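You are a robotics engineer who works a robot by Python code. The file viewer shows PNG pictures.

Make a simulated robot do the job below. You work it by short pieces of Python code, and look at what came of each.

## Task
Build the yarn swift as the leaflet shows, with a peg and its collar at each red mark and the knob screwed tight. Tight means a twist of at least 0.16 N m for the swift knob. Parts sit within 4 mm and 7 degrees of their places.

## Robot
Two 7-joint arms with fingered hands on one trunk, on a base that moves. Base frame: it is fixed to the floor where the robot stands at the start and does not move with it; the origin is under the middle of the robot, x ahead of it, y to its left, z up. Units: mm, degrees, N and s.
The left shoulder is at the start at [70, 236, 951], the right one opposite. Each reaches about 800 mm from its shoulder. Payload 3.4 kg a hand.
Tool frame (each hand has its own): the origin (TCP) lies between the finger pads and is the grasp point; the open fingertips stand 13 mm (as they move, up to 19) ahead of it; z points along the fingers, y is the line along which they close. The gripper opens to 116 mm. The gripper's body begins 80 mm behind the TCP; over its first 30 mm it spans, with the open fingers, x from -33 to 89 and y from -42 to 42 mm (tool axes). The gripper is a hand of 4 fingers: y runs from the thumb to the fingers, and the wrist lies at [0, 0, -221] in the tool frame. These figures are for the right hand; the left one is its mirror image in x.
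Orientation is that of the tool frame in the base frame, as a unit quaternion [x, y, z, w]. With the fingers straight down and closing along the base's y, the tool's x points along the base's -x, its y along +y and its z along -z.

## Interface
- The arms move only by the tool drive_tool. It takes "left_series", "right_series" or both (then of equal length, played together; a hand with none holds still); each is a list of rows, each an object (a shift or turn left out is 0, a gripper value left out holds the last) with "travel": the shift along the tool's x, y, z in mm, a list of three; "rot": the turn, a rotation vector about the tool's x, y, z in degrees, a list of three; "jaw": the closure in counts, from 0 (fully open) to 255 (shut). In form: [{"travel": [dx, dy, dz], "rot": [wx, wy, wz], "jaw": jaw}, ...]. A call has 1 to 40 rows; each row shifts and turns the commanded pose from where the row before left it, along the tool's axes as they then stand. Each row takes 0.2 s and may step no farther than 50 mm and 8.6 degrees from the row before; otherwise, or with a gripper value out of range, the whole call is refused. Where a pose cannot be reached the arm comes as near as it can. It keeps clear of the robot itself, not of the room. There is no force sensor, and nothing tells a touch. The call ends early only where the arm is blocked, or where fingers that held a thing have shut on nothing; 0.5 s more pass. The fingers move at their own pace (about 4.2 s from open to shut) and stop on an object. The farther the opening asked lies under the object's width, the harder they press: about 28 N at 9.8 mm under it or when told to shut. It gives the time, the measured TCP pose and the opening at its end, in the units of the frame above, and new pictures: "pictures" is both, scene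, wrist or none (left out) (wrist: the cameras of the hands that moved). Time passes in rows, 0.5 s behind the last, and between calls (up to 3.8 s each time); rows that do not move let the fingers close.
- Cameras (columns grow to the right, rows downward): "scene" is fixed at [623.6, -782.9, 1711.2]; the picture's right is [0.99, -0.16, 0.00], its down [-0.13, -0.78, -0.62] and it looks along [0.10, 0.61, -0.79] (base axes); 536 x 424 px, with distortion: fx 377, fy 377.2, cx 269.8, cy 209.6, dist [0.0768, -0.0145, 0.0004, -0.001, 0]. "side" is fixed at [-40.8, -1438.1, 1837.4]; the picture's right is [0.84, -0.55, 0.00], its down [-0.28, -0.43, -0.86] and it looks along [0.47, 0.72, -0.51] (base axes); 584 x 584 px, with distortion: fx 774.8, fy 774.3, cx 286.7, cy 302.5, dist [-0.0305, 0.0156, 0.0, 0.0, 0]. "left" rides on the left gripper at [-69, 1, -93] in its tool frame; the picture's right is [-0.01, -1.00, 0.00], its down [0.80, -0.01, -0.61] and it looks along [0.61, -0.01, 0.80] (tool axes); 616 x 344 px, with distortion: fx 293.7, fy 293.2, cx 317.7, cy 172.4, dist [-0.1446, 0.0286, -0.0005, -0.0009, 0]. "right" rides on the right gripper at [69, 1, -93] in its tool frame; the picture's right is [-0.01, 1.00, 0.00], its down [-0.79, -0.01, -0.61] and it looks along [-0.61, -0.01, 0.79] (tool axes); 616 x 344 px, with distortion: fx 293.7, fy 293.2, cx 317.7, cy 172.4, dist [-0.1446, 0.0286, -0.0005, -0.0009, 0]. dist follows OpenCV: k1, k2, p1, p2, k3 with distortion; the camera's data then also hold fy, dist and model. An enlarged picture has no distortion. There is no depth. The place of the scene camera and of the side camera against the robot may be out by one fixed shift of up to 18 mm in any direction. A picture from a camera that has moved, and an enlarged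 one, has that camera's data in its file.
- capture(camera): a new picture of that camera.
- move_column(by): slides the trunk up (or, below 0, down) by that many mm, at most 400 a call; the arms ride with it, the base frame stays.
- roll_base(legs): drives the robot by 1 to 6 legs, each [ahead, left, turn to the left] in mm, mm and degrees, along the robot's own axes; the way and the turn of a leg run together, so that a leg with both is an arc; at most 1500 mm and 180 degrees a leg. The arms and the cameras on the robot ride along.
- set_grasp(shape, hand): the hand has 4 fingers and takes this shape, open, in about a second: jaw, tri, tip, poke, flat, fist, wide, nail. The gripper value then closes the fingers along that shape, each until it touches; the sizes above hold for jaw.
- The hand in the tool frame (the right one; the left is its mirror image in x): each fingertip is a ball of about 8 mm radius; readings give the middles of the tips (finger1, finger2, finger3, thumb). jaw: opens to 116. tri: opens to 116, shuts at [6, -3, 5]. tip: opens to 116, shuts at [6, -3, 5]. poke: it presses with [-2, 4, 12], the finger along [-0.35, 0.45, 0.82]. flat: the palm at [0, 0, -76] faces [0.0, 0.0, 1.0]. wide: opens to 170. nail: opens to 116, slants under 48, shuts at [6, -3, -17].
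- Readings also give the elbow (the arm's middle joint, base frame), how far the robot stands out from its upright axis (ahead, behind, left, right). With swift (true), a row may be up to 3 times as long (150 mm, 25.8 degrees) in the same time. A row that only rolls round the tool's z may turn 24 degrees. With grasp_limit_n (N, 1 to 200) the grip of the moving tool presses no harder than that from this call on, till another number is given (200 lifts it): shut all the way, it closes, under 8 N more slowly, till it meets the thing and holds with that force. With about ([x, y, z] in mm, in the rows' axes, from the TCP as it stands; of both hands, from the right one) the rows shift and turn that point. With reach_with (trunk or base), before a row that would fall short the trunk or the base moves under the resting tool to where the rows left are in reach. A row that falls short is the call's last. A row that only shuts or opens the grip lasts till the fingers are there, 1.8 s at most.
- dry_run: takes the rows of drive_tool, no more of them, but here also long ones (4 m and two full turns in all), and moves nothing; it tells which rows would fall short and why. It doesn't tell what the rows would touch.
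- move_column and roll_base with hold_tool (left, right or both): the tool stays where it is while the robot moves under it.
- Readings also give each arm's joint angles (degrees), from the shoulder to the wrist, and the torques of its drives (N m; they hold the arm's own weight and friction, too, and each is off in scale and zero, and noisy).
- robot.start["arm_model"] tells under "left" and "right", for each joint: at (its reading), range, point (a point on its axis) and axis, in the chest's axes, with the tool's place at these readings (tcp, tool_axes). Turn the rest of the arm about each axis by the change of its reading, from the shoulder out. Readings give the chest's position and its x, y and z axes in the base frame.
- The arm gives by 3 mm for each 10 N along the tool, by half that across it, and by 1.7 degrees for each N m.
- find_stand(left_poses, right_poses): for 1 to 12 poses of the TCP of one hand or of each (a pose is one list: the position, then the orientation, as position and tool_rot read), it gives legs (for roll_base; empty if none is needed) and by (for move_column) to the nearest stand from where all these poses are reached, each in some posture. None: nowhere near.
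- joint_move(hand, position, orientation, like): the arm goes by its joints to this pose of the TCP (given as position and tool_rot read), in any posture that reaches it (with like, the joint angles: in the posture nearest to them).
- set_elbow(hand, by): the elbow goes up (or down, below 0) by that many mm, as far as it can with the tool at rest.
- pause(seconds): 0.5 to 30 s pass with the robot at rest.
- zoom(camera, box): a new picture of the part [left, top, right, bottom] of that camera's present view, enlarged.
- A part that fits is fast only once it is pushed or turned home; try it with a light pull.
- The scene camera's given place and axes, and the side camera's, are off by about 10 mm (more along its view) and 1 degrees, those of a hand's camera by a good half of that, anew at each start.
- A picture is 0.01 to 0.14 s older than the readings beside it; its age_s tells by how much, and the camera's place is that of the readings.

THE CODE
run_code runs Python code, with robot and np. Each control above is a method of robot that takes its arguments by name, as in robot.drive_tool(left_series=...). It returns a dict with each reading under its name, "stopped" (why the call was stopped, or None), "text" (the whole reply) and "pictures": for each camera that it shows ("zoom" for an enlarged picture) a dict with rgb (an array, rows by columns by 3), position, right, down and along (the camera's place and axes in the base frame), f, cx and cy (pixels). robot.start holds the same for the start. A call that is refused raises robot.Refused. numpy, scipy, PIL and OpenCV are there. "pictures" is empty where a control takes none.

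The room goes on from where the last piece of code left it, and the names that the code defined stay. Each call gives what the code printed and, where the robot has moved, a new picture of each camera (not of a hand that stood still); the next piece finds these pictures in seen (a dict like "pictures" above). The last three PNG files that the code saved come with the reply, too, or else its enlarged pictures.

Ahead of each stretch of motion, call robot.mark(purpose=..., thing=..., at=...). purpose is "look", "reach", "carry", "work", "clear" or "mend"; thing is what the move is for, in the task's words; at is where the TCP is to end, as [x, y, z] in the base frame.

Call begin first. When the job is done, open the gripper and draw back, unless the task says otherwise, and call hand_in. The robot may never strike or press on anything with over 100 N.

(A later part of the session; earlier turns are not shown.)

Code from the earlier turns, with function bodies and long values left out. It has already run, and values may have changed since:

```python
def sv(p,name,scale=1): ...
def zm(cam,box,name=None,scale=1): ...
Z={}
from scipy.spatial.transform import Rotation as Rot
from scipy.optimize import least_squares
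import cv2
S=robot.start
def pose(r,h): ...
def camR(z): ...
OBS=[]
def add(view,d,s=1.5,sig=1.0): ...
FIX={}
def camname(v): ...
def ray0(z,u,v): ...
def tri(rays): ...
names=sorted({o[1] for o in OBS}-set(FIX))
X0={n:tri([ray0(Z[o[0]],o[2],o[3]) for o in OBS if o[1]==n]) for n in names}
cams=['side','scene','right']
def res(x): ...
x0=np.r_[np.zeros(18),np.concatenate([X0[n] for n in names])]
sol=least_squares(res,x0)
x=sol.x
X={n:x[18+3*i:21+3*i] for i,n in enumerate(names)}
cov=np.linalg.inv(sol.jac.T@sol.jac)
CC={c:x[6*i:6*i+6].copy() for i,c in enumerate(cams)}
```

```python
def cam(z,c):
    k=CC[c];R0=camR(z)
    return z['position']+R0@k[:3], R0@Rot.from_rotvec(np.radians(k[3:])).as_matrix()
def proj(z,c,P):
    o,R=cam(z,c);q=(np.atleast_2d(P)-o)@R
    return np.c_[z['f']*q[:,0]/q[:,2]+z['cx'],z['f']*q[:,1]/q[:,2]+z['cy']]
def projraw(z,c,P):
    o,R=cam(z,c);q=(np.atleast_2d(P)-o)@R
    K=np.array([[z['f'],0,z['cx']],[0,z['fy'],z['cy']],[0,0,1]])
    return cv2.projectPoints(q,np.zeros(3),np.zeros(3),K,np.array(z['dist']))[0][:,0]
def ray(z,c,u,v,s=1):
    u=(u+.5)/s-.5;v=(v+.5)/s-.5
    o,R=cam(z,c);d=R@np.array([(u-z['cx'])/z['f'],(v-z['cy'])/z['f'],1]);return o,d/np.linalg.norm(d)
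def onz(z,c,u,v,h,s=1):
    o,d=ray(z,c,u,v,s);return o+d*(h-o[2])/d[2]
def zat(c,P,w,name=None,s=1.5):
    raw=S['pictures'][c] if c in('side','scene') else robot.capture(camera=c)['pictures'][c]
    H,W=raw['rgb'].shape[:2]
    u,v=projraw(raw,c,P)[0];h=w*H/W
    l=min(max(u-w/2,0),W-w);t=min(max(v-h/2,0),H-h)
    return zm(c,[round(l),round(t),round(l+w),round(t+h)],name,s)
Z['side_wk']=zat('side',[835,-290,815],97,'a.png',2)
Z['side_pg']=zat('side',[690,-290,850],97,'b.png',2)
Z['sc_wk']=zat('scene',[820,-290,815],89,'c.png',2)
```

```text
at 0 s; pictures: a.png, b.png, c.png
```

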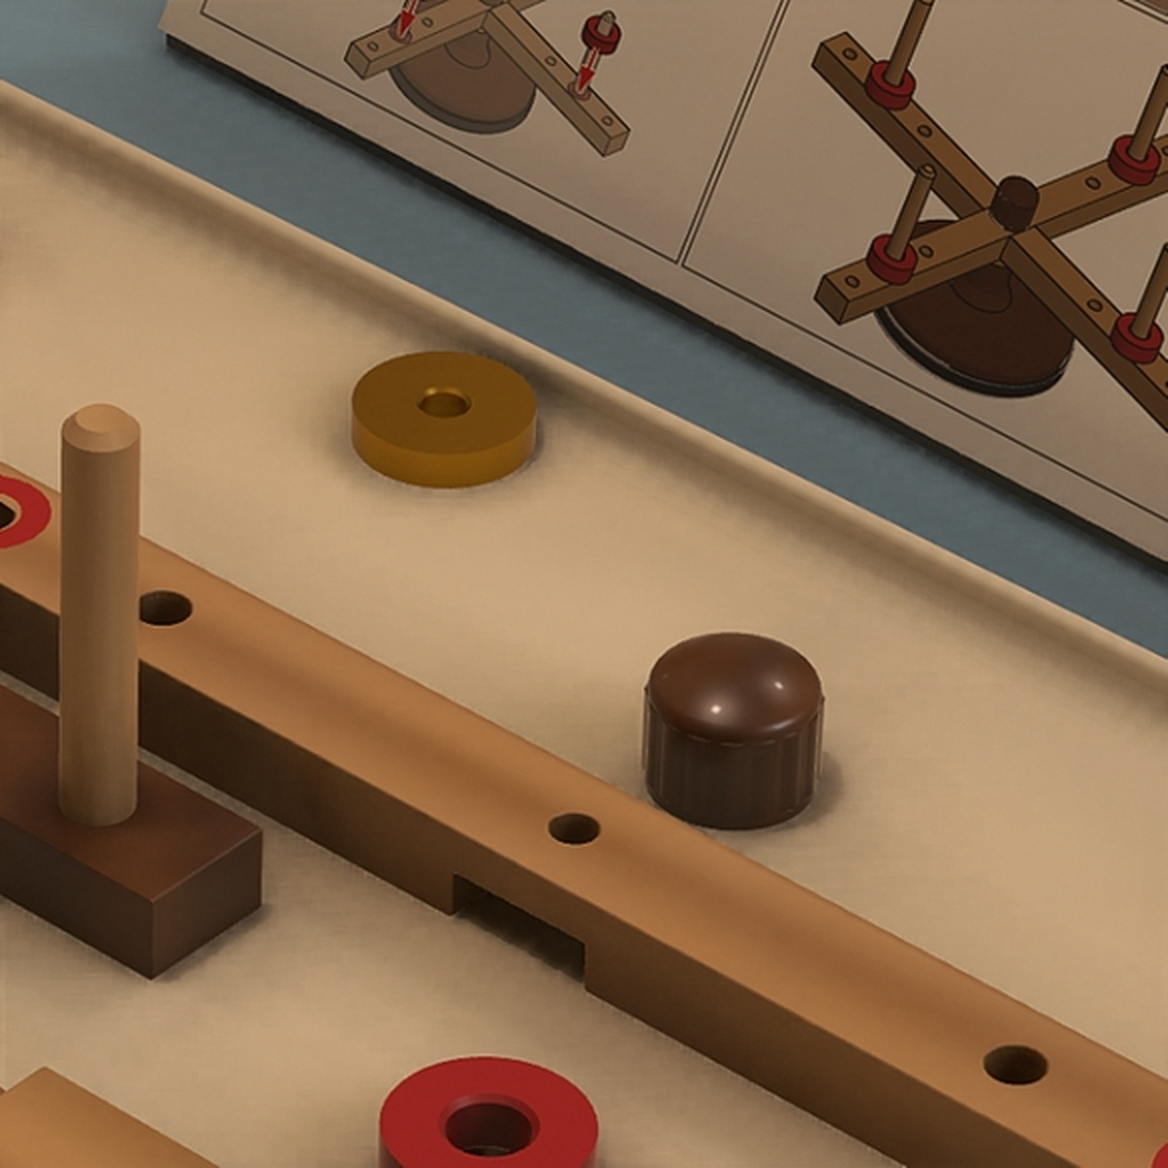

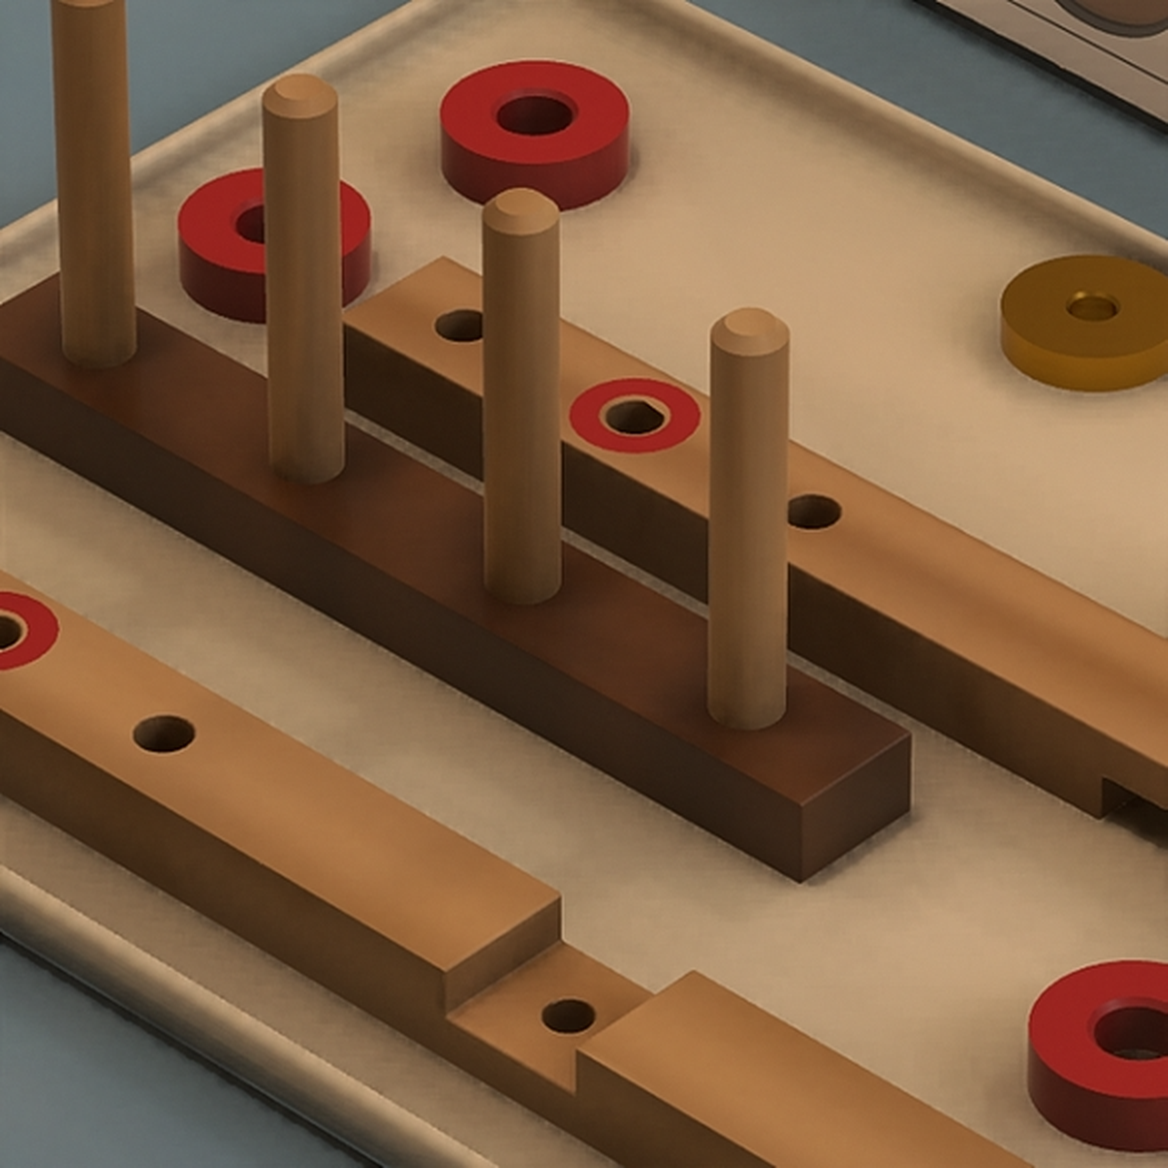

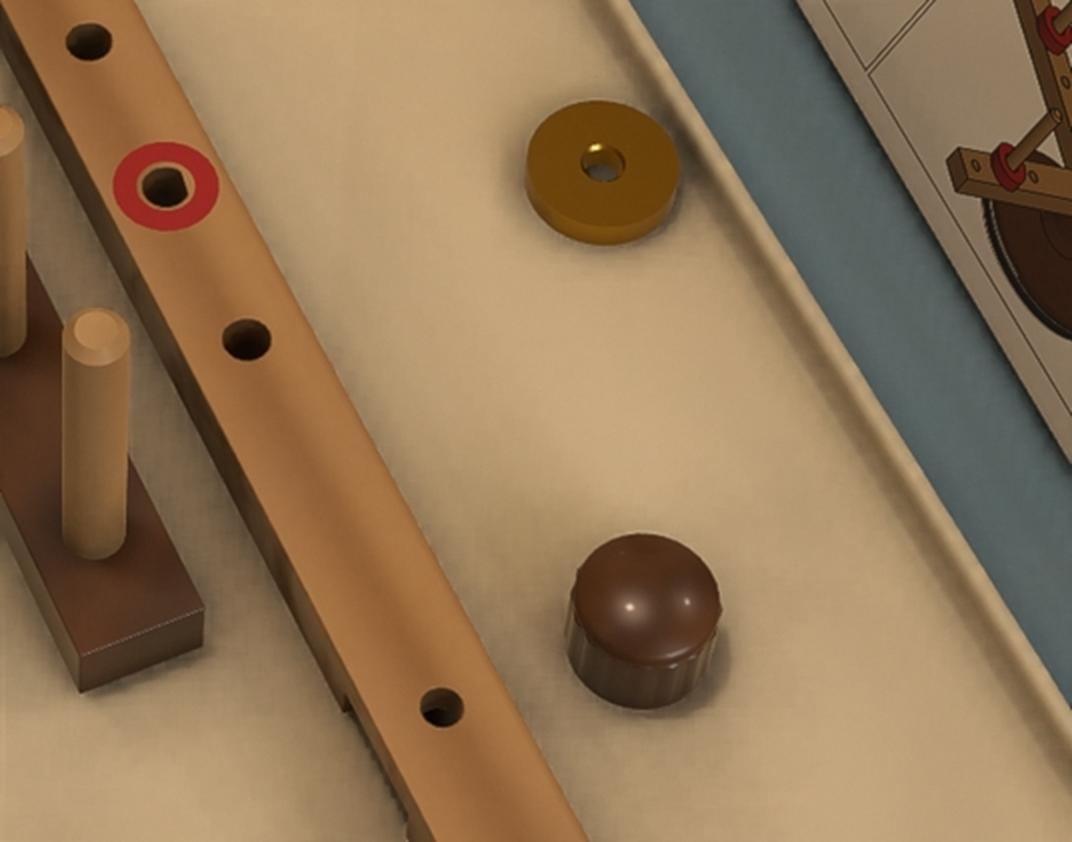

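```python
def mmpp(z,c,P,s):
    o,R=cam(z,c);return ((P-o)@R)[2]/z['f']/s
def hgt(z,c,xy,u,v,s):
    o,d=ray(z,c,u,v,s);t=((np.array(xy[:2])-o[:2])@d[:2])/(d[:2]@d[:2]);return o[2]+t*d[2]
z=Z['side_wk']
m=mmpp(z,'side',X['W'],2);print('washer d',185*m,'hole',(471-417)*m)
p=onz(z,'side',443,454,X['W'][2],2);print('washer bottom',hgt(z,'side',p,443,487,2))
m=mmpp(z,'side',X['Bc'],2);print('center hole',52*m,'peg hole',64*mmpp(z,'side',X['B4'],2))
m=mmpp(z,'side',X['P4'],2);print('peg d',79*m)
m=mmpp(z,'side',X['C3'],2);print('collar d',219*m,'hole',96*m,86*m)
K=tri([ray(z,'side',735,689,2),ray(Z['sc_wk'],'scene',646,600,2)]);print('knob shoulder',K,'d',178*mmpp(z,'side',K,2))
z=Z['side_pg']
a=onz(z,'side',443,970,824,2);b=onz(z,'side',560,895,824,2);c=onz(z,'side',577,1047,824,2);d=onz(z,'side',694,970,824,2)
print('arm w',np.linalg.norm(a-b),np.linalg.norm(c-d),'notch',np.linalg.norm(a-c),np.linalg.norm(b-d),'floor',hgt(z,'side',a,444,1016,2))
p=onz(z,'side',535,172,X['C2'][2],2);print('collar bottom',hgt(z,'side',p,535,213,2))
print('peg foot',hgt(z,'side',X['P4'],747,705,2))
hb=hgt(z,'side',X['P4'],747,705,2)
a=onz(z,'side',802,805,hb,2);b=onz(z,'side',911,733,hb,2);print('holder',a,b,hgt(z,'side',a,801,882,2))
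z=Z['side_b'];a=onz(z,'side',315,675,824,1.5);print('arm end',a,hgt(z,'side',a,313,715,1.5),onz(z,'side',366,634,824,1.5))
z=Z['side_base'];m=mmpp(z,'side',X['pin'],1.5);print('pin d',25*m,'cone top d',102*m,'base d',538*m,'thread start',hgt(z,'side',X['pin'],403,271,1.5))
def und(c,u,v):
    z=S['pictures'][c];K=np.array([[z['f'],0,z['cx']],[0,z['fy'],z['cy']],[0,0,1]])
    q=cv2.undistortPoints(np.array([[[u,v]]],float),K,np.array(z['dist']))[0,0]
    o,R=cam(z,c);d=R@np.r_[q,1];return o,d/np.linalg.norm(d)
for n,a,b in [('leaf top L',(336,205),(377,117)),('leaf top R',(484,262),(488,243)),('leaf bot L',(293,318),(315,197)),('leaf bot R',(431,390),(389,319)),('table far R',(213,232),(300,89)),('table near R',(538,373),(500,350))]:
    print(n,tri([und('side',*a),und('scene',*b)]))
for n,c,u,v in [('table far L','scene',151,124),('table near L','side',371,523)]:
    o,d=und(c,u,v);print(n,o+d*(800-o[2])/d[2])
```

```text
washer d 36.078593087474886 hole 10.531048793100778
washer bottom 803.2772394545163
center hole 9.359724224850863 peg hole 11.121874849871952
peg d 13.925470541783332
collar d 37.99661628584892 hole 16.656050974618708 14.921045664762591
knob shoulder [ 830.53 -342.84  824.52] d 32.721471887416634
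arm w 29.161809308487605 29.246768494755663 notch 31.556600864483162 31.53059018900863 floor 813.8991220681276
collar bottom 805.0676390194026
peg foot 822.6005710159651
holder [ 706.38 -336.36  822.6 ] [ 734.68 -329.2   822.6 ] 805.4012540532613
arm end [ 683.02 -562.43  824.  ] 805.3995330194468 [ 711.26 -555.07  824.  ]
pin d 7.730688669704879 cone top d 31.541209772395906 base d 166.364420172049 thread start 887.8797938954302
leaf top L [1034.19  -34.08 1062.66]
leaf top R [1120.39 -445.71 1063.31]
leaf bot L [887.05 -67.76 802.12]
leaf bot R [ 978.06 -474.48  799.  ]
table far R [955.68 482.3  803.17]
table near R [1181.47 -588.15  833.45]
table far L [378.97 359.74 800.  ]
table near L [ 625.42 -709.24  800.  ]
at 0 s; pictures: none, as the robot has not moved
```

```python
def Rdown(yaw):  # tool z down; yaw 0 = start orientation (tool x along base -x)
    return Rot.from_euler('z',yaw,degrees=True).as_matrix()@np.diag([-1.,1,-1])
def P7(p,R): return [float(a) for a in p]+[float(a) for a in Rot.from_matrix(R).as_quat()]
for h in ('left','right'):
    for nm,ps in [('pin',[[873,219,900],[873,219,960]]),('washer',[[851,-221,815]]),('both',[[873,219,900],[873,219,960],[851,-221,815],[645,-355,820],[830,-343,820]])]:
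        try:
            r=robot.find_stand(**{h+'_poses':[P7(p,Rdown(14)) for p in ps]})
            print(h,nm,{k:v for k,v in r.items() if k not in('pictures',)})
        except Exception as e: print(h,nm,e)
Z['sc_rb']=zm('scene',[0,220,240,410],'a.png',1.5)
Z['side_rb']=zm('side',[0,284,300,584],'b.png',1.5)
Z['l_rb']=zm('left',[200,60,500,230],'c.png',1.5)
```

```text
left pin {'stopped': None, 'text': 'legs: [[150.0, 150.0, 0.0], [0.0, 0.0, -60.0]]\nby: 200.0', 'legs': [[150.0, 150.0, 0.0], [0.0, 0.0, -60.0]], 'by': 200.0}
left washer {'stopped': None, 'text': 'legs: [[225.0, -300.0, 0.0], [0.0, 0.0, -30.0]]\nby: 0.0', 'legs': [[225.0, -300.0, 0.0], [0.0, 0.0, -30.0]], 'by': 0.0}
left both {'stopped': None, 'text': 'legs: [[225.0, -150.0, 0.0], [0.0, 0.0, -60.0]]\nby: 200.0', 'legs': [[225.0, -150.0, 0.0], [0.0, 0.0, -60.0]], 'by': 200.0}
right pin {'stopped': None, 'text': 'legs: [[525.0, 675.0, 0.0]]\nby: 0.0', 'legs': [[525.0, 675.0, 0.0]], 'by': 0.0}
right washer {'stopped': None, 'text': 'legs: [[225.0, -150.0, 0.0], [0.0, 0.0, 30.0]]\nby: 0.0', 'legs': [[225.0, -150.0, 0.0], [0.0, 0.0, 30.0]], 'by': 0.0}
right both {'stopped': None, 'text': 'legs: [[225.0, -150.0, 0.0], [0.0, 0.0, 90.0]]\nby: 200.0', 'legs': [[225.0, -150.0, 0.0], [0.0, 0.0, 90.0]], 'by': 200.0}
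at 0 s; pictures: scene, side, a.png, b.png, c.png
```

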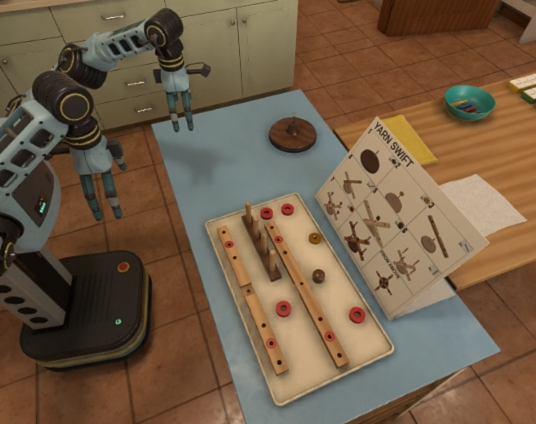

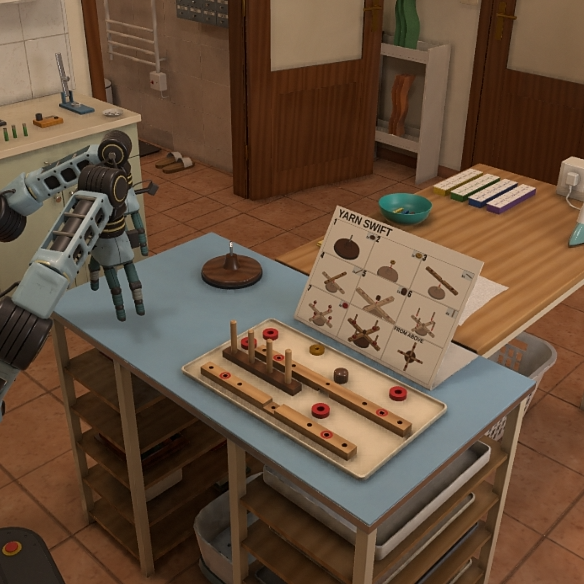

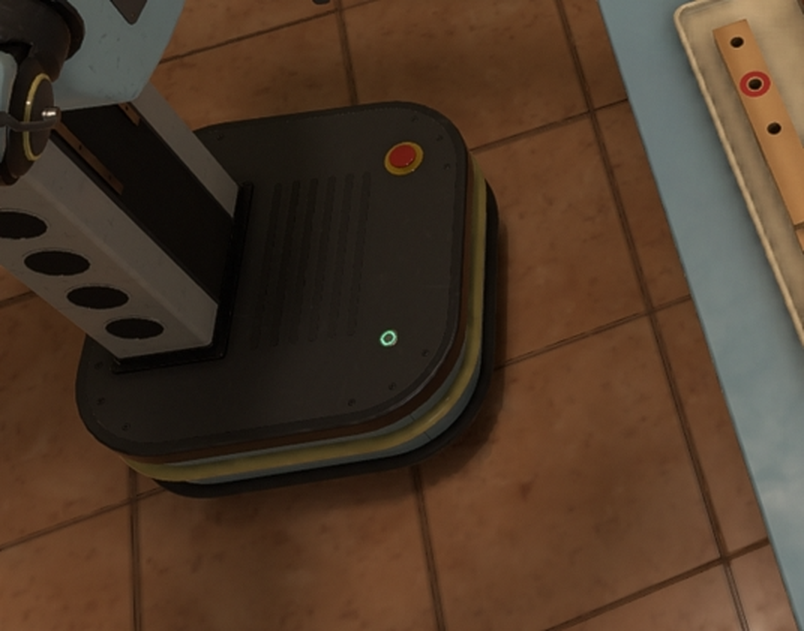

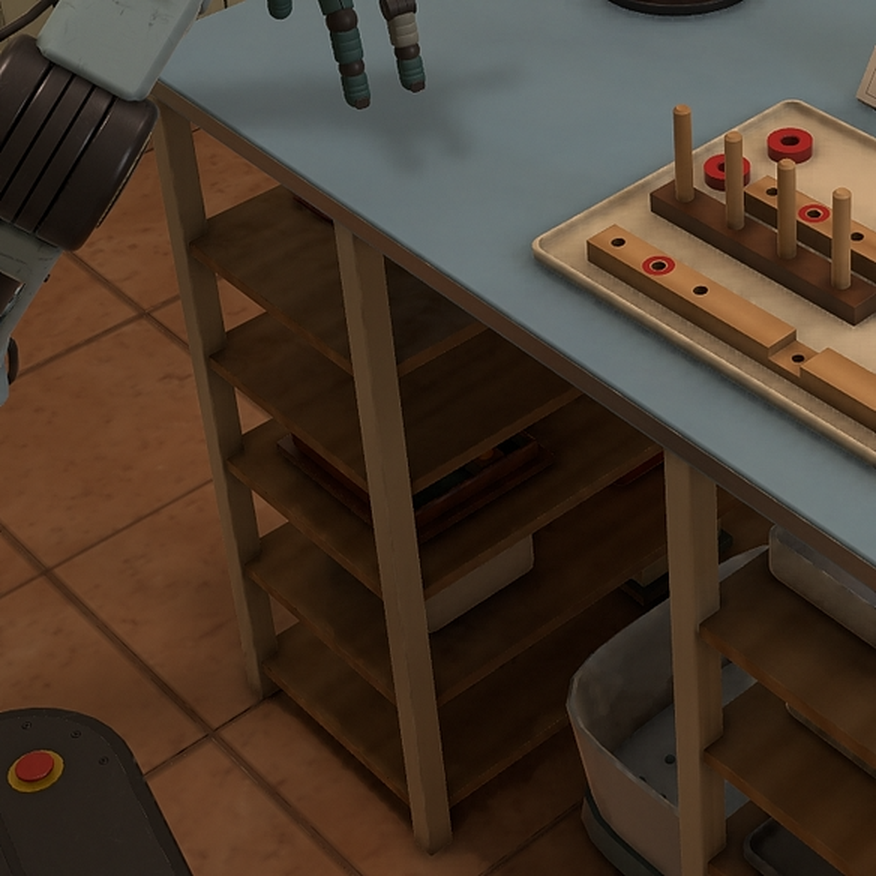

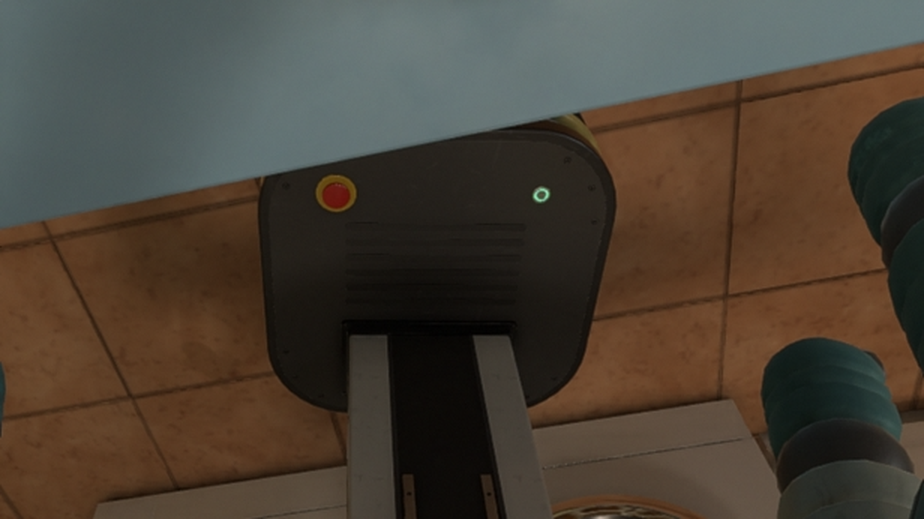

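```python
b=tri([ray(Z['sc_rb'],'scene',403,157,1.5),ray(Z['side_rb'],'side',35,767,1.5),ray(Z['l_rb'],'left',336,194,1.5)]);print('button',b)
g=tri([ray(Z['sc_rb'],'scene',388,338,1.5),ray(Z['l_rb'],'left',541,194,1.5)]);print('green',g)
h=g[2]
for uv in [(330,105),(400,101),(440,112),(465,150),(462,250),(455,330),(430,380),(390,412),(340,425),(200,447),(140,455),(95,437),(76,395)]: print(uv,onz(Z['sc_rb'],'scene',*uv,h,1.5))
for uv in [(499,230),(495,350),(470,420),(420,462),(300,482),(200,497)]: print('low',uv,onz(Z['sc_rb'],'scene',*uv,30,1.5),onz(Z['sc_rb'],'scene',*uv,80,1.5))
for uv in [(431,854),(262,700)]: print('leg',onz(Z['side_rb'],'side',*uv,0,1.5))
for uv in [(160,78),(500,322),(876,560)]: print('edge',onz(Z['side_rb'],'side',*uv,800,1.5))
for uv in [(0,222),(500,128),(923,42)]: print('edge l',onz(Z['l_rb'],'left',*uv,800,1.5))
for uv in [(98,503),(730,399)]: print('washer machines',onz(Z['l_rb'],'left',*uv,0,1.5))
for uv in [(110,133),(290,92)]:
    o,d=und('scene',*uv);print('cabinet',o-d*o[2]/d[2])
```

```text
button [140.46 118.38 249.58]
green [ 144.28 -126.01  249.3 ]
(330, 105) [ 37.57 214.48 249.3 ]
(400, 101) [128.49 206.47 249.3 ]
(440, 112) [181.83 180.89 249.3 ]
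(465, 150) [216.99 117.55 249.3 ]
(462, 250) [219.8  -24.15 249.3 ]
(455, 330) [ 216.52 -126.5   249.3 ]
(430, 380) [ 191.25 -182.74  249.3 ]
(390, 412) [ 148.97 -213.1   249.3 ]
(340, 425) [  94.8  -219.27  249.3 ]
(200, 447) [ -55.98 -219.94  249.3 ]
(140, 455) [-119.93 -218.62  249.3 ]
(95, 437) [-173.34 -190.33  249.3 ]
(76, 395) [-205.07 -137.67  249.3 ]
low (499, 230) [208.39 114.21  30.  ] [221.    87.26  80.  ]
low (495, 350) [208.37 -63.53  30.  ] [220.99 -85.16  80.  ]
low (470, 420) [ 179.39 -153.25   30.  ] [ 192.87 -172.19   80.  ]
low (420, 462) [ 119.06 -197.33   30.  ] [ 134.35 -214.95   80.  ]
low (300, 482) [ -28.2  -198.85   30.  ] [  -8.5  -216.42   80.  ]
low (200, 497) [-149.14 -198.02   30.  ] [-125.82 -215.62   80.  ]
leg [462.61  44.81  -0.  ]
leg [394.79 329.5    0.  ]
edge [392.55 295.33 800.  ]
edge [ 490.33 -183.33  800.  ]
edge [ 585.26 -544.83  800.  ]
edge l [412.27 256.57 800.  ]
edge l [459.39  32.95 800.  ]
edge l [ 496.73 -131.17  800.  ]
washer machines [-672.54  605.08    0.  ]
washer machines [-383.49 -590.09    0.  ]
cabinet [-105.69 1322.08   -0.  ]
cabinet [1166.16 1597.45    0.  ]
at 0 s; pictures: none, as the robot has not moved
```

```python
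AM=S['arm_model']['left'];LO,HI=np.array(AM['range']).T
def fk(q):
    R=np.eye(3);t=np.zeros(3);pts=[];axs=[]
    for i in range(7):
        a=np.array(AM['axis'][i]);a=a/np.linalg.norm(a);p=np.array(AM['point'][i])
        pts.append(R@p+t);axs.append(R@a)
        Ri=Rot.from_rotvec(a*np.radians(q[i]-AM['at'][i])).as_matrix()
        t=t+R@(p-Ri@p);R=R@Ri
    return R@np.array(AM['tcp'])+t,R@np.array(AM['tool_axes']).T,np.array(pts),np.array(axs)
def Rz(a): return Rot.from_euler('z',a,degrees=True).as_matrix()
def ikstep(q,p,R,it=30):
    q=np.array(q,float)
    for _ in range(it):
        pp,RR,pts,axs=fk(q)
        e=np.r_[(p-pp)/300,Rot.from_matrix(R@RR.T).as_rotvec()]
        J=np.r_[np.cross(axs,pp-pts).T/300,axs.T]
        Ji=J.T@np.linalg.inv(J@J.T+1e-4*np.eye(6))
        u=(q-(LO+HI)/2)/((HI-LO)/2)
        dq=Ji@e+(np.eye(7)-Ji@J)@(-.03*u**5)
        q=np.clip(q+np.degrees(np.clip(dq,-.1,.1)),LO,HI)
    return q,np.linalg.norm(e[:3])*300,pts
nn=np.array([.975,.222,0]);tt=np.array([-.222,.975,0])
def Rt(yaw,tilt=0):  # left hand: camera side points to azimuth yaw; tilt>0: fingers lean toward the camera side (wrist back)
    return Rz(yaw)@Rot.from_euler('y',-tilt,degrees=True).as_matrix()@np.diag([-1.,1,-1])
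for zc in (1130,1180):
    c=203*nn-60*tt+[0,0,zc];H=Rz(-77.2);print('stand',c)
    q=np.array(AM['at']);p0=c+H@fk(q)[0];y0=-77.2;t0=0
    for nm,p,y,tl in [('over W',[851,-221,900],14,0),('W',[851,-221,817],14,0),('pin',[873,219,930],14,0),('pin',[873,219,870],14,0),('A',[645,-355,820],-76,0),('pinA',[873,219,920],-14,0),('B',[781,-360,820],-76,0),('pinB',[873,219,920],-104,0),('K',[830,-343,820],14,0),('pinK',[873,219,920],100,0),('P4',[714,-306,890],-40,15),('farL',[908,360,980],40,15),('P3',[700,-251,890],-40,15),('farR',[1014,184,980],20,15),('C4',[900,-456,815],-40,25),('farL',[908,360,990],40,25),('C1',[729,-114,815],14,25),('near',[732,254,890],40,25)]:
        p=np.array(p,float)
        for s in np.linspace(0,1,12)[1:]:
            q,e,pts=ikstep(q,H.T@(p0+(p-p0)*s-c),H.T@Rt(y0+(y-y0)*s,t0+(tl-t0)*s),12)
        print(nm,q.round(),round(e,1),'elbow',(c+H@pts[3]).round());p0,y0,t0=p,y,tl
```

```text
stand [ 211.24  -13.43 1130.  ]
over W [ 112.  101. -110.   93.  -94.   92.   -6.] 0.0 elbow [ 719.   54. 1111.]
W [ 81.  97. -99.  90. -89.  73.  -6.] 0.0 elbow [ 723.   41. 1127.]
pin [ 70. 147. -96.  79. -69.  78. -72.] 16.2 elbow [ 581.  208. 1201.]
pin [  61.  143. -109.   78.  -56.   62.  -77.] 0.0 elbow [ 598.  192. 1220.]
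A [  37.   68.  -44.  107. -108.   91.  -57.] 0.0 elbow [ 717.  -59. 1047.]
pinA [  50.  145. -106.   79.  -45.   63. -109.] 0.0 elbow [ 595.  173. 1259.]
B [  34.   65.  -31.   82. -111.   93.  -84.] 0.0 elbow [ 713.  -63. 1038.]
pinB [  82.  147.  -92.   79.  -82.   86. -172.] 19.7 elbow [ 579.  218. 1161.]
K [ 58.  74. -66.  73. -96.  82.  -1.] 0.0 elbow [ 727.  -60. 1087.]
pinK [  55.  146. -103.   79.  -52.   67.    8.] 0.0 elbow [ 588.  186. 1245.]
P4 [  25.   99.  -35.  124. -102.   73.  -20.] 0.0 elbow [ 725.   24. 1165.]
farL [ 71. 147. -95.  54. -74.  73. -66.] 0.0 elbow [ 582.  209. 1198.]
P3 [ 18. 122. -38. 135. -95.  52. -17.] 0.0 elbow [ 688.   45. 1261.]
farR [ 54. 128. -88.  53. -62.  69. -68.] 0.0 elbow [ 657.  141. 1216.]
C4 [  52.   56.  -47.   56. -126.   66.  -57.] 0.0 elbow [ 700. -121. 1041.]
farL [  41.  147. -116.   71.  -36.   43.  -71.] 16.9 elbow [ 590.  159. 1283.]
C1 [-23. 145. -40. 143.  48. -34. -98.] 0.0 elbow [ 649.  -90. 1317.]
near [  19.  147. -129.  130.  -32.   -1.  -68.] 88.2 elbow [ 602.   95. 1330.]
stand [ 211.24  -13.43 1180.  ]
over W [ 107.  100. -114.   92.  -93.   83.   -6.] 0.0 elbow [ 720.   51. 1162.]
W [  75.   93. -101.   86.  -87.   64.   -7.] 0.0 elbow [ 727.   24. 1171.]
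pin [  67.  146. -105.   78.  -64.   68.  -74.] 0.0 elbow [ 587.  204. 1255.]
pin [  63.  138. -118.   76.  -53.   55.  -78.] 0.0 elbow [ 616.  185. 1252.]
A [  35.   66.  -50.  104. -111.   84.  -58.] 0.0 elbow [ 713.  -61. 1085.]
pinA [  52.  140. -112.   78.  -44.   57. -110.] 0.0 elbow [ 612.  172. 1291.]
B [  35.   65.  -40.   78. -109.   84.  -84.] 0.0 elbow [ 712.  -66. 1084.]
pinB [  84.  147. -100.   78.  -82.   78. -172.] 8.3 elbow [ 578.  219. 1200.]
K [ 62.  71. -79.  69. -93.  73.  -2.] 0.0 elbow [ 724.  -72. 1132.]
pinK [  57.  142. -111.   78.  -50.   59.    7.] 0.0 elbow [ 604.  183. 1280.]
P4 [  19.   95.  -36.  122. -110.   68.  -18.] 0.0 elbow [ 728.   15. 1196.]
farL [  50.  138. -125.   56.  -28.   53.  -78.] 0.0 elbow [ 619.  168. 1287.]
P3 [-29. 147. -28. 134.  -9.  -1. -76.] 67.4 elbow [ 642. -116. 1363.]
farR [  25.  123. -104.   55.  -16.   51.  -84.] 0.0 elbow [ 682.   85. 1291.]
C4 [-66. 138.  11.  54. -42.  26. -61.] 116.1 elbow [ 677. -182. 1239.]
farL [  46.  146. -120.   72.  -39.   37.  -68.] 0.0 elbow [ 592.  170. 1318.]
C1 [-44. 145. -32. 137.  33. -33. -76.] 0.0 elbow [ 658. -152. 1319.]
near [  15.  143. -130.  126.  -47.  -15.  -44.] 0.0 elbow [ 619.   85. 1372.]
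at 0 s; pictures: none, as the robot has not moved
```

```python
for h in (200,250,300):
    o,d=und('right',352,47);p=o+d*(h-o[2])/d[2];p2=onz(Z['side_rb'],'side',567,700,h,1.5);print(h,p@nn,p@tt,p2@nn,p2@tt)
for zc in (1130,1170):
    c=np.array([228,-72,zc]);H=Rz(-52.2);print('stand',c,'shoulder',c+H@[67.5,236.7,0])
    q=np.array(AM['at']);p0=c+H@fk(q)[0];y0=-52.2;t0=0
    for nm,p,y,tl in [('over W',[851,-221,900],14,0),('W',[851,-221,817],14,0),('pin',[873,219,930],14,0),('pin',[873,219,870],14,0),('A',[645,-355,820],-76,0),('pinA',[873,219,920],-19,0),('B',[781,-360,820],-76,0),('pinB',[873,219,920],-109,0),('K',[830,-343,820],14,0),('pinK',[873,219,920],100,0),('P4',[714,-306,890],-20,5),('farL',[920,356,980],40,5),('P3',[700,-251,890],-20,5),('farR',[1010,172,980],20,5),('P1',[673,-143,890],0,0),('near',[736,266,980],20,0),('C4',[900,-456,815],-55,25),('farL',[920,356,990],35,25),('C1',[729,-114,815],14,0),('near',[736,266,890],20,0)]:
        p=np.array(p,float)
        for s in np.linspace(0,1,12)[1:]:
            q,e,pts=ikstep(q,H.T@(p0+(p-p0)*s-c),H.T@Rt(y0+(y-y0)*s,t0+(tl-t0)*s),12)
        print(nm,q.round(),round(e,1),'elbow',(c+H@pts[3]).round());p0,y0,t0=p,y,tl
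```

```text
200 529.0122569212457 -232.89398387400874 572.7197729803515 -152.69682116644822
250 515.6054336522005 -235.22876337515555 544.2652990622374 -190.7752894488076
300 502.19861038315526 -237.56354287630234 515.8108251441237 -228.8537577311668
stand [ 228  -72 1130] shoulder [ 456.4    19.74 1130.  ]
over W [ 107.   65. -114.   86.  -82.   82.   -5.] 0.0 elbow [ 728.   55. 1160.]
W [  85.   64. -100.   83.  -90.   76.   -5.] 0.0 elbow [ 729.   48. 1113.]
pin [ 76. 124. -82.  86. -82.  87. -62.] 0.0 elbow [ 572.  267. 1165.]
pin [ 64. 122. -89.  85. -74.  71. -63.] 0.0 elbow [ 585.  257. 1183.]
A [  68.   39.  -78.   96. -107.   90.  -59.] 0.0 elbow [ 708.  -57. 1050.]
pinA [ 61. 125. -80.  86. -73.  78. -96.] 0.0 elbow [ 576.  258. 1198.]
B [  69.   38.  -72.   69. -107.   89.  -85.] 0.0 elbow [ 707.  -65. 1056.]
pinB [  74.  124.  -83.   86.  -81.   84. -172.] 0.0 elbow [ 573.  266. 1169.]
K [  72.   39.  -75.   60. -103.   86.   -4.] 0.0 elbow [ 711.  -64. 1068.]
pinK [ 60. 125. -80.  86. -72.  77.  23.] 0.0 elbow [ 576.  257. 1201.]
P4 [  67.   52.  -65.  104. -107.   99.  -10.] 0.0 elbow [ 723.    1. 1066.]
farL [ 55. 114. -71.  43. -73.  86. -66.] 0.0 elbow [ 622.  232. 1187.]
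P3 [  53.   61.  -52.  118. -108.  102.   -9.] 0.0 elbow [ 718.   53. 1052.]
farR [  49.   87.  -23.   42. -113.  100.  -67.] 0.0 elbow [ 695.  156. 1131.]
P1 [ 36.  88. -40. 136. -94.  88.   9.] 0.0 elbow [ 692.  161. 1122.]
near [ 89. 147. -77. 110. -85. 102. -59.] 31.8 elbow [ 461.  295. 1139.]
C4 [  76.   24.  -83.   33. -101.   55.  -82.] 0.0 elbow [ 679. -131. 1071.]
farL [ 73. 132. -79.  79. -94.  70. -52.] 0.0 elbow [ 540.  276. 1183.]
C1 [  59.   92.  -78.  125. -100.   74.   11.] 0.0 elbow [ 684.  174. 1126.]
near [ 56. 147. -95. 112. -68.  60. -64.] 27.3 elbow [ 483.  268. 1246.]
stand [ 228  -72 1170] shoulder [ 456.4    19.74 1170.  ]
over W [ 101.   64. -114.   85.  -84.   77.   -5.] 0.0 elbow [ 729.   51. 1187.]
W [ 79.  62. -99.  79. -92.  71.  -5.] 0.0 elbow [ 729.   40. 1137.]
pin [ 71. 123. -88.  86. -79.  78. -62.] 0.0 elbow [ 577.  263. 1211.]
pin [ 61. 119. -94.  84. -72.  63. -64.] 0.0 elbow [ 598.  250. 1219.]
A [  65.   38.  -80.   93. -110.   85.  -60.] 0.0 elbow [ 703.  -58. 1076.]
pinA [ 57. 123. -85.  86. -70.  69. -97.] 0.0 elbow [ 586.  252. 1239.]
B [  66.   36.  -74.   66. -108.   84.  -86.] 0.0 elbow [ 701.  -69. 1082.]
pinB [  73.  123.  -90.   86.  -80.   77. -172.] 0.0 elbow [ 579.  263. 1208.]
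K [  70.   37.  -79.   56. -103.   81.   -5.] 0.0 elbow [ 705.  -70. 1096.]
pinK [ 57. 123. -85.  86. -70.  69.  22.] 0.0 elbow [ 586.  252. 1239.]
P4 [  63.   52.  -68.  103. -110.   94.  -11.] 0.0 elbow [ 720.    4. 1094.]
farL [ 56. 114. -81.  46. -67.  79. -66.] 0.0 elbow [ 622.  234. 1220.]
P3 [  50.   61.  -55.  117. -112.   96.   -9.] 0.0 elbow [ 714.   57. 1082.]
farR [ 41.  91. -36.  45. -96.  90. -64.] 0.0 elbow [ 688.  168. 1177.]
P1 [  27.   87.  -39.  135. -100.   84.    9.] 0.0 elbow [ 693.  159. 1150.]
near [ 69. 147. -86. 112. -75.  79. -62.] 52.4 elbow [ 471.  284. 1247.]
C4 [  72.   15.  -75.   18. -104.   52.  -91.] 0.0 elbow [ 652. -158. 1094.]
farL [ 59. 132. -86.  80. -82.  55. -50.] 0.0 elbow [ 548.  265. 1256.]
C1 [  43.   89.  -69.  122. -105.   69.   12.] 0.0 elbow [ 690.  164. 1154.]
near [  48.  145. -101.  110.  -63.   48.  -66.] 0.0 elbow [ 500.  256. 1304.]
at 0 s; pictures: none, as the robot has not moved
```

```python
def show(r):
    print({k:r[k] for k in r if k in('stopped','time_s','left_position','left_tool_rot','left_opening','left_fingertips','left_joint angles','left_joint torques','robot x, y, heading','chest position')})
robot.mark(purpose='reach',thing='washer',at=[627,-432,1043])
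r=robot.move_column(by=200,hold_tool='left');show(r)
r=robot.roll_base(legs=[[0,0,-52.2],[196,133,0]]);print(r['text'])
last=r
```

```text
{'stopped': None, 'time_s': 3.7, 'left_position': [529.0, 95.6, 1042.3], 'left_tool_rot': [0.0, 1.0, 0.0, -0.001], 'left_opening': 115.9, 'left_fingertips': [[-18.5, 66.0, 4.6], [18.7, 66.0, 5.1], [19.4, -66.6, 4.8], [-18.5, -65.8, 5.4]], 'left_joint angles': [121.8, 19.3, -117.2, 75.6, -57.2, 84.1, -42.7], 'left_joint torques': [18.7, 0.07, 4.64, -2.84, -0.12, 0.25, -0.02], 'robot x, y, heading': [0.6, -0.4, -0.3], 'chest position': [3.9, -1.0, 1150.2]}
time_s: 8.5
left_position: [618.6, -427.7, 1043.0]
left_tool_rot: [0.442, 0.897, 0.001, 0.001]
left_opening: 115.9
left_shape: jaw
left_fingertips: [[-18.5, 66.0, 4.6], [18.7, 66.0, 5.1], [19.4, -66.6, 4.8], [-18.5, -65.8, 5.4]]
left_joint angles: [121.9, 19.3, -117.2, 75.7, -57.1, 84.2, -42.6]
left_joint torques: [17.21, -0.12, 4.33, -2.99, -0.19, 0.24, 0.01]
left_elbow: [644.0, -122.9, 1279.6]
right_position: [285.0, -505.7, 1295.5]
right_tool_rot: [0.443, 0.897, 0.001, 0.001]
right_opening: 115.6
right_shape: jaw
right_fingertips: [[19.2, 66.2, 4.5], [-18.4, 65.2, 5.0], [-18.8, -66.0, 5.2], [18.7, -65.3, 5.5]]
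right_joint angles: [-18.1, 146.4, 55.3, 78.7, -37.4, 113.8, 128.2]
right_joint torques: [7.48, 3.15, 2.86, -3.88, -0.01, -0.12, -0.05]
right_elbow: [27.8, -417.6, 1376.1]
trunk travel left (down, up): [-658.0, 282.0]
robot x, y, heading: [222.0, -67.4, -52.2]
stands out: [624.0, 263.0, 378.0, 446.0]
chest position: [222.1, -69.6, 1151.4]
chest axes: [[0.6097, -0.7926, -0.0019], [0.7926, 0.6097, 0.0007], [0.0006, -0.002, 1.0]]
at 8 s; pictures: scene, right, left, side
```

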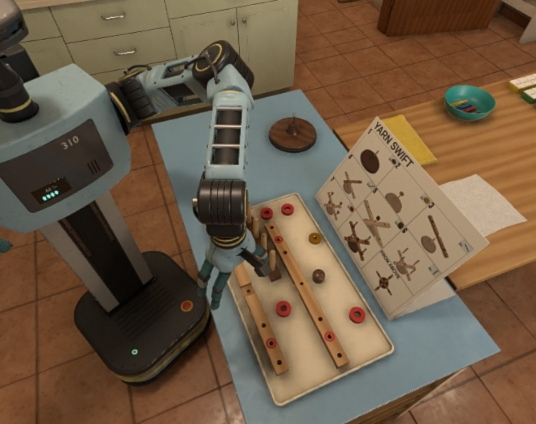

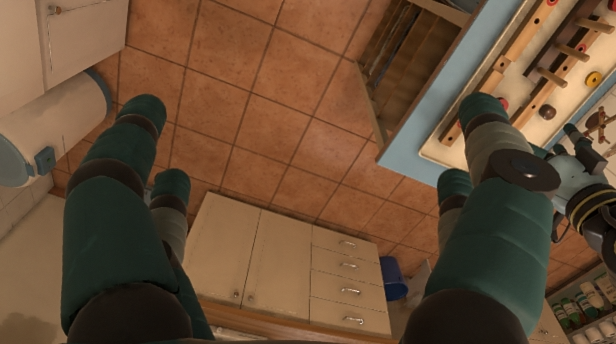

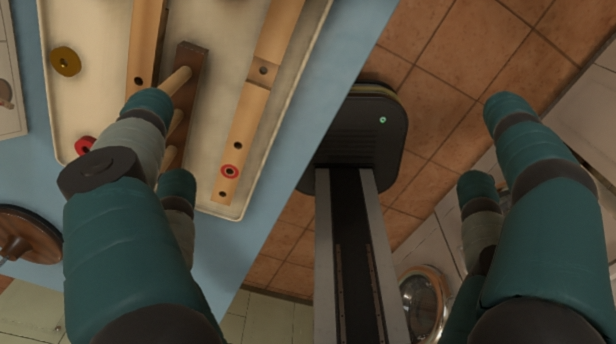

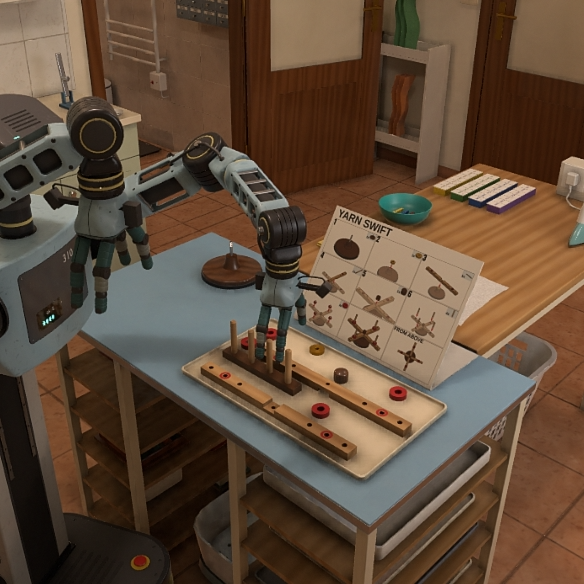

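```python
from scipy.ndimage import map_coordinates, gaussian_filter, gaussian_filter1d
def fitcirc(z,c,C,r,search=3.,R=None,arc=None,freeR=True,its=3,pol=0,wts=(1,1,1)):
    """fit a circle in the plane through C (axes R) to image edges"""
    R=np.eye(3) if R is None else R;C=np.array(C,float)
    img=gaussian_filter(z['rgb'].astype(float),(.8,.8,0));H,W=img.shape[:2]
    th=np.radians(np.arange(0,360,4.) if arc is None else np.concatenate([np.arange(a,b,3.) for a,b in arc]))
    for it in range(its):
        s=search if it==0 else max(min(search/2.5**it,1.2),.5)
        rr=np.arange(max(r-s,.5),r+s,.05)
        D=np.c_[np.cos(th),np.sin(th)]
        P=C+(D[:,None,:]*rr[None,:,None])@R[:,:2].T
        uv=proj(z,c,P.reshape(-1,3)).reshape(len(th),len(rr),2)
        ok=((uv[...,0]>1)&(uv[...,0]<W-2)&(uv[...,1]>1)&(uv[...,1]<H-2)).all(1)
        V=np.stack([map_coordinates(img[...,k],[uv[...,1],uv[...,0]],order=3,mode='nearest') for k in range(3)],-1)
        G=gaussian_filter1d(V,2,axis=1,order=1,mode='nearest')
        g=np.linalg.norm(G,axis=2) if pol==0 else pol*(G@np.array(wts,float))
        k=g.argmax(1);ok&=(k>1)&(k<len(rr)-2)
        E=(D*rr[k][:,None])[ok]
        if len(E)<8: return None
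        f=lambda x:np.linalg.norm(E-x[:2],axis=1)-(x[2] if freeR else r)
        so=least_squares(f,[0,0,r],loss='cauchy',f_scale=.15 if it else .4)
        Ew=C+E@R[:,:2].T
        C=C+R[:,:2]@so.x[:2];r=so.x[2] if freeR else r
    inl=np.abs(so.fun)<.25
    return dict(C=C,r=r,inl=inl.sum()/len(th),uv=proj(z,c,C)[0],E=proj(z,c,Ew[inl]))
def darkblob(z,c,C,r,rad=12):
    g=np.arange(-rad-8,rad+8,.25);xx,yy=np.meshgrid(g,g)
    uv=proj(z,c,np.c_[xx.ravel()+C[0],yy.ravel()+C[1],np.full(xx.size,C[2])])
    I=map_coordinates(z['rgb'][...,0].astype(float),[uv[:,1],uv[:,0]],order=1,mode='nearest').reshape(xx.shape)
    k=np.arange(-7.5,7.6,.25);d=np.hypot(*np.meshgrid(k,k));T=-(d<r).astype(float)/(d<r).sum()+((d>r)&(d<7.5))/((d>r)&(d<7.5)).sum()
    s=cv2.filter2D(I,-1,T);s[np.hypot(xx,yy)>rad]=-1e9;i=s.argmax()
    return np.array([C[0]+xx.ravel()[i],C[1]+yy.ravel()[i],C[2]])
VW={};OB=[]   # views: name->(zoom, camera, pose id); observations
for o in OBS:
    VW[o[0]]=(Z[o[0]],camname(o[0]),'s0')
    if not(o[1][0] in 'AB'): OB.append((o[0],o[1],o[2],o[3],o[4]*1.5))
def holeobs(vn,n,minin=.6):
    z,c,_=VW[vn];r=4.65 if n[1]=='c' else 5.5
    f=fitcirc(z,c,darkblob(z,c,X[n],r),r,1.2,pol=1)
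    if f and f['inl']>minin and abs(f['r']-r)<.6:
        OB.append((vn,n,*f['uv'],max(.3,.1/mmpp(z,c,X[n],1))));print(vn,n,(f['C']-X[n])[:2],round(f['r'],2),round(f['inl'],2))
    else: print(vn,n,'fail',f and (f['r'],f['inl']))
for o in OBS:
    if o[1][0] in 'AB': holeobs(o[0],o[1])
VW['l1_a']=(zm('left',[130,40,330,215],'a.png',1.5),'left','s1')
VW['l1_w']=(zm('left',[15,25,165,110],'b.png',1.5),'left','s1')
for n in ('A1','A2','A3','Ac'): holeobs('l1_a',n)
holeobs('l1_w','B3')
VW['side_h1']=(zat('side',np.array(last['left_position'])+[0,0,30],97,'c.png',1.5),'side','s1')
```

```text
side_a A1 [0.08 0.44] 5.49 1.0
side_a A2 [0.14 0.32] 5.44 1.0
side_a A3 [-0.11  0.52] 5.53 1.0
side_a Ac [-0.14  0.47] 4.63 1.0
side_a A4 [0.11 0.25] 5.56 1.0
side_a A5 [-0.15  0.04] 5.5 1.0
side_a B1 [-0.12  0.01] 5.28 0.76
side_a B2 [-0.13 -0.13] 5.36 0.88
side_a B3 [-0.23  0.06] 5.43 0.83
side_a Bc [-0.08  0.01] 4.67 0.97
side_b A4 [0.14 0.24] 5.53 1.0
side_b A5 [-0.14  0.1 ] 5.52 1.0
side_b A6 [-0.01  0.22] 5.55 1.0
side_b B3 [-0.27  0.07] 5.46 0.84
side_b Bc [-0.1  -0.07] 4.61 1.0
side_b B4 [-0.06 -0.26] 5.54 1.0
side_b B5 [-0.08 -0.03] 5.42 0.88
side_b B6 [0.2  0.07] 5.52 1.0
sc_a A1 [-0.06 -0.08] 5.36 1.0
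sc_a A2 [-0.01 -0.11] 5.33 1.0
sc_a A3 [-0.23  0.17] 5.45 1.0
sc_a B1 [ 0.14 -0.25] 5.37 1.0
sc_a B2 [-0.25 -0.32] 5.27 0.91
sc_a B3 [-0.39  0.04] 5.43 1.0
sc_a Bc [-0.09 -0.07] 4.55 1.0
sc_b Ac [-0.16  0.1 ] 4.63 1.0
sc_b A4 [-0.01  0.05] 5.5 1.0
sc_b A5 [-0.33 -0.17] 5.46 1.0
sc_b A6 [-0.16  0.02] 5.5 1.0
sc_b Bc [-0.1  -0.06] 4.55 1.0
sc_b B4 [-0.04 -0.25] 5.49 1.0
sc_b B5 [-0.07 -0.12] 5.36 0.84
sc_b B6 [0.3  0.05] 5.52 1.0
r0_a A1 [-0.23 -0.05] 5.5 1.0
r0_a A2 [-0.06 -0.32] 5.43 1.0
r0_a A3 [-0.2 -0.2] 5.48 1.0
r0_a Ac [-0.16 -0.11] 4.55 1.0
r0_a B1 [0.14 0.09] 5.44 1.0
r0_a B2 [-0.26 -0.08] 5.28 1.0
r0_a Bc [-0.15 -0.  ] 4.49 1.0
r0_a B4 [-0.27  0.05] 5.38 0.88
r0_b A2 [ 0.06 -0.29] 5.42 1.0
r0_b A3 [-0.06 -0.14] 5.49 1.0
r0_b Ac [ 0.   -0.02] 4.57 1.0
r0_b B2 [-0.1  -0.05] 5.28 0.92
r0_b Bc [-0.05  0.06] 4.51 1.0
r0_b B4 [-0.1   0.08] 5.36 1.0
l1_a A1 [ -0.27 -10.25] 5.35 1.0
l1_a A2 [ -0.25 -10.35] 5.25 1.0
l1_a A3 [ -0.5  -10.14] 5.43 1.0
l1_a Ac [ -0.43 -10.43] 4.77 1.0
l1_w B3 [ -0.47 -10.22] 5.56 1.0
at 8 s; pictures: a.png, b.png, c.png
```

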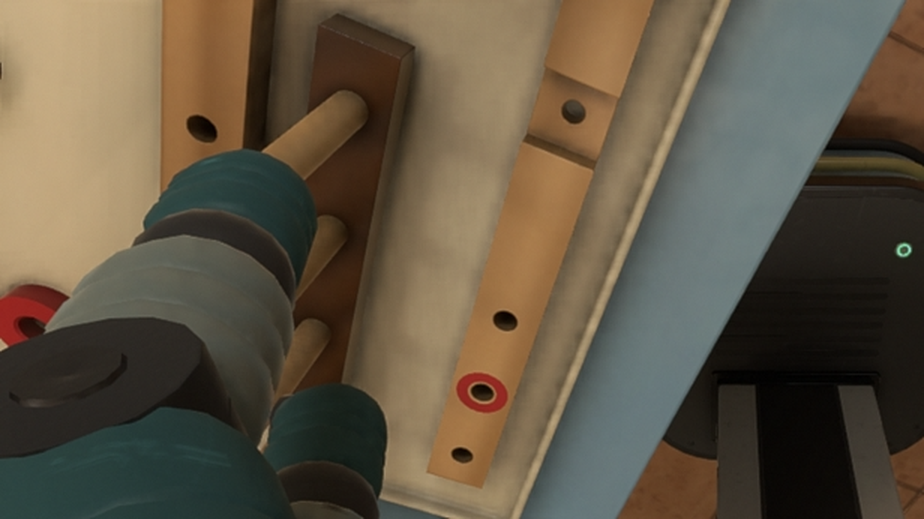

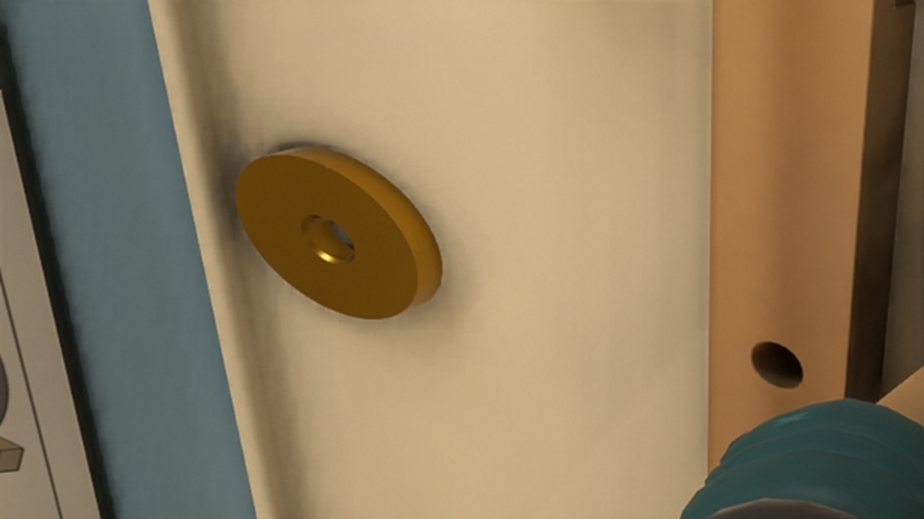

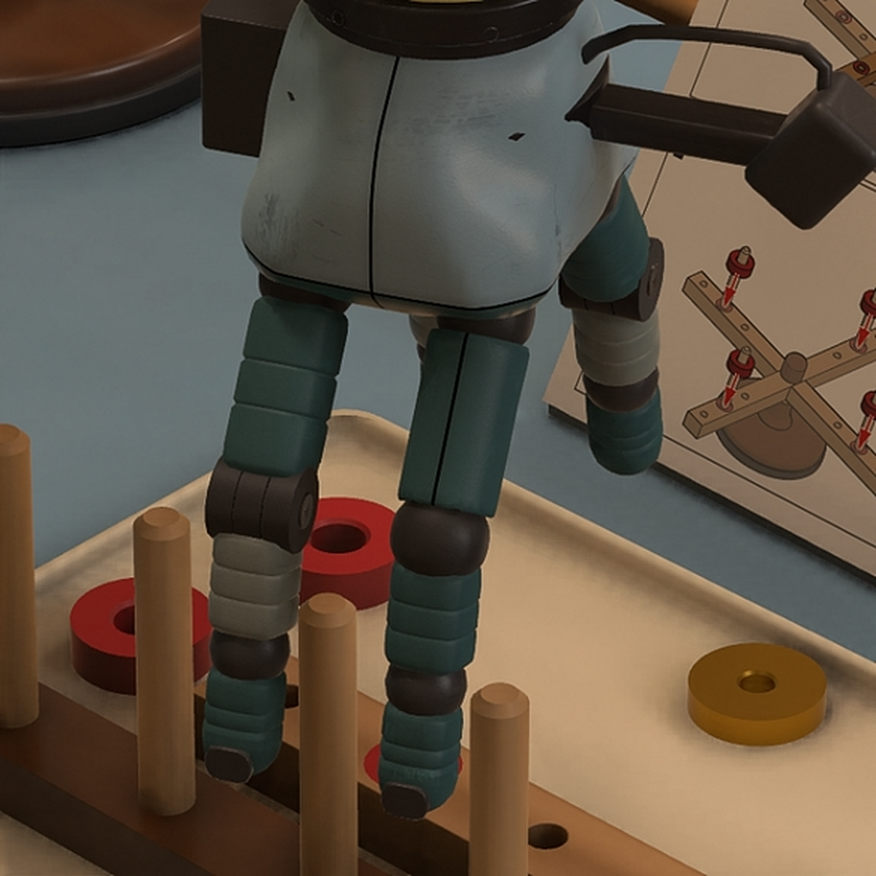

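```python
VW['l1_f1']=(zm('left',[60,80,280,203],'a.png',1.5),'left','s1')
VW['l1_f2']=(zm('left',[380,80,600,203],'b.png',1.5),'left','s1')
VW['l1_b']=(zm('left',[0,195,180,296],'c.png',1.5),'left','s1')
p,R=pose(last,'left')
for i,t in enumerate(last['left_fingertips']):
    print(i,[(proj(VW[v][0],'left',p+R@np.array(t))[0]+.5)*1.5-.5 for v in ('l1_f1','l1_f2')])
```

```text
0 [array([402.04, 214.2 ]), array([-841.84,  219.68])]
1 [array([514.13, 478.86]), array([-735.23,  471.41])]
2 [array([1573.7 ,  490.97]), array([272.58, 482.92])]
3 [array([1674.33,  220.32]), array([368.29, 225.49])]
at 8 s; pictures: a.png, b.png, c.png
```

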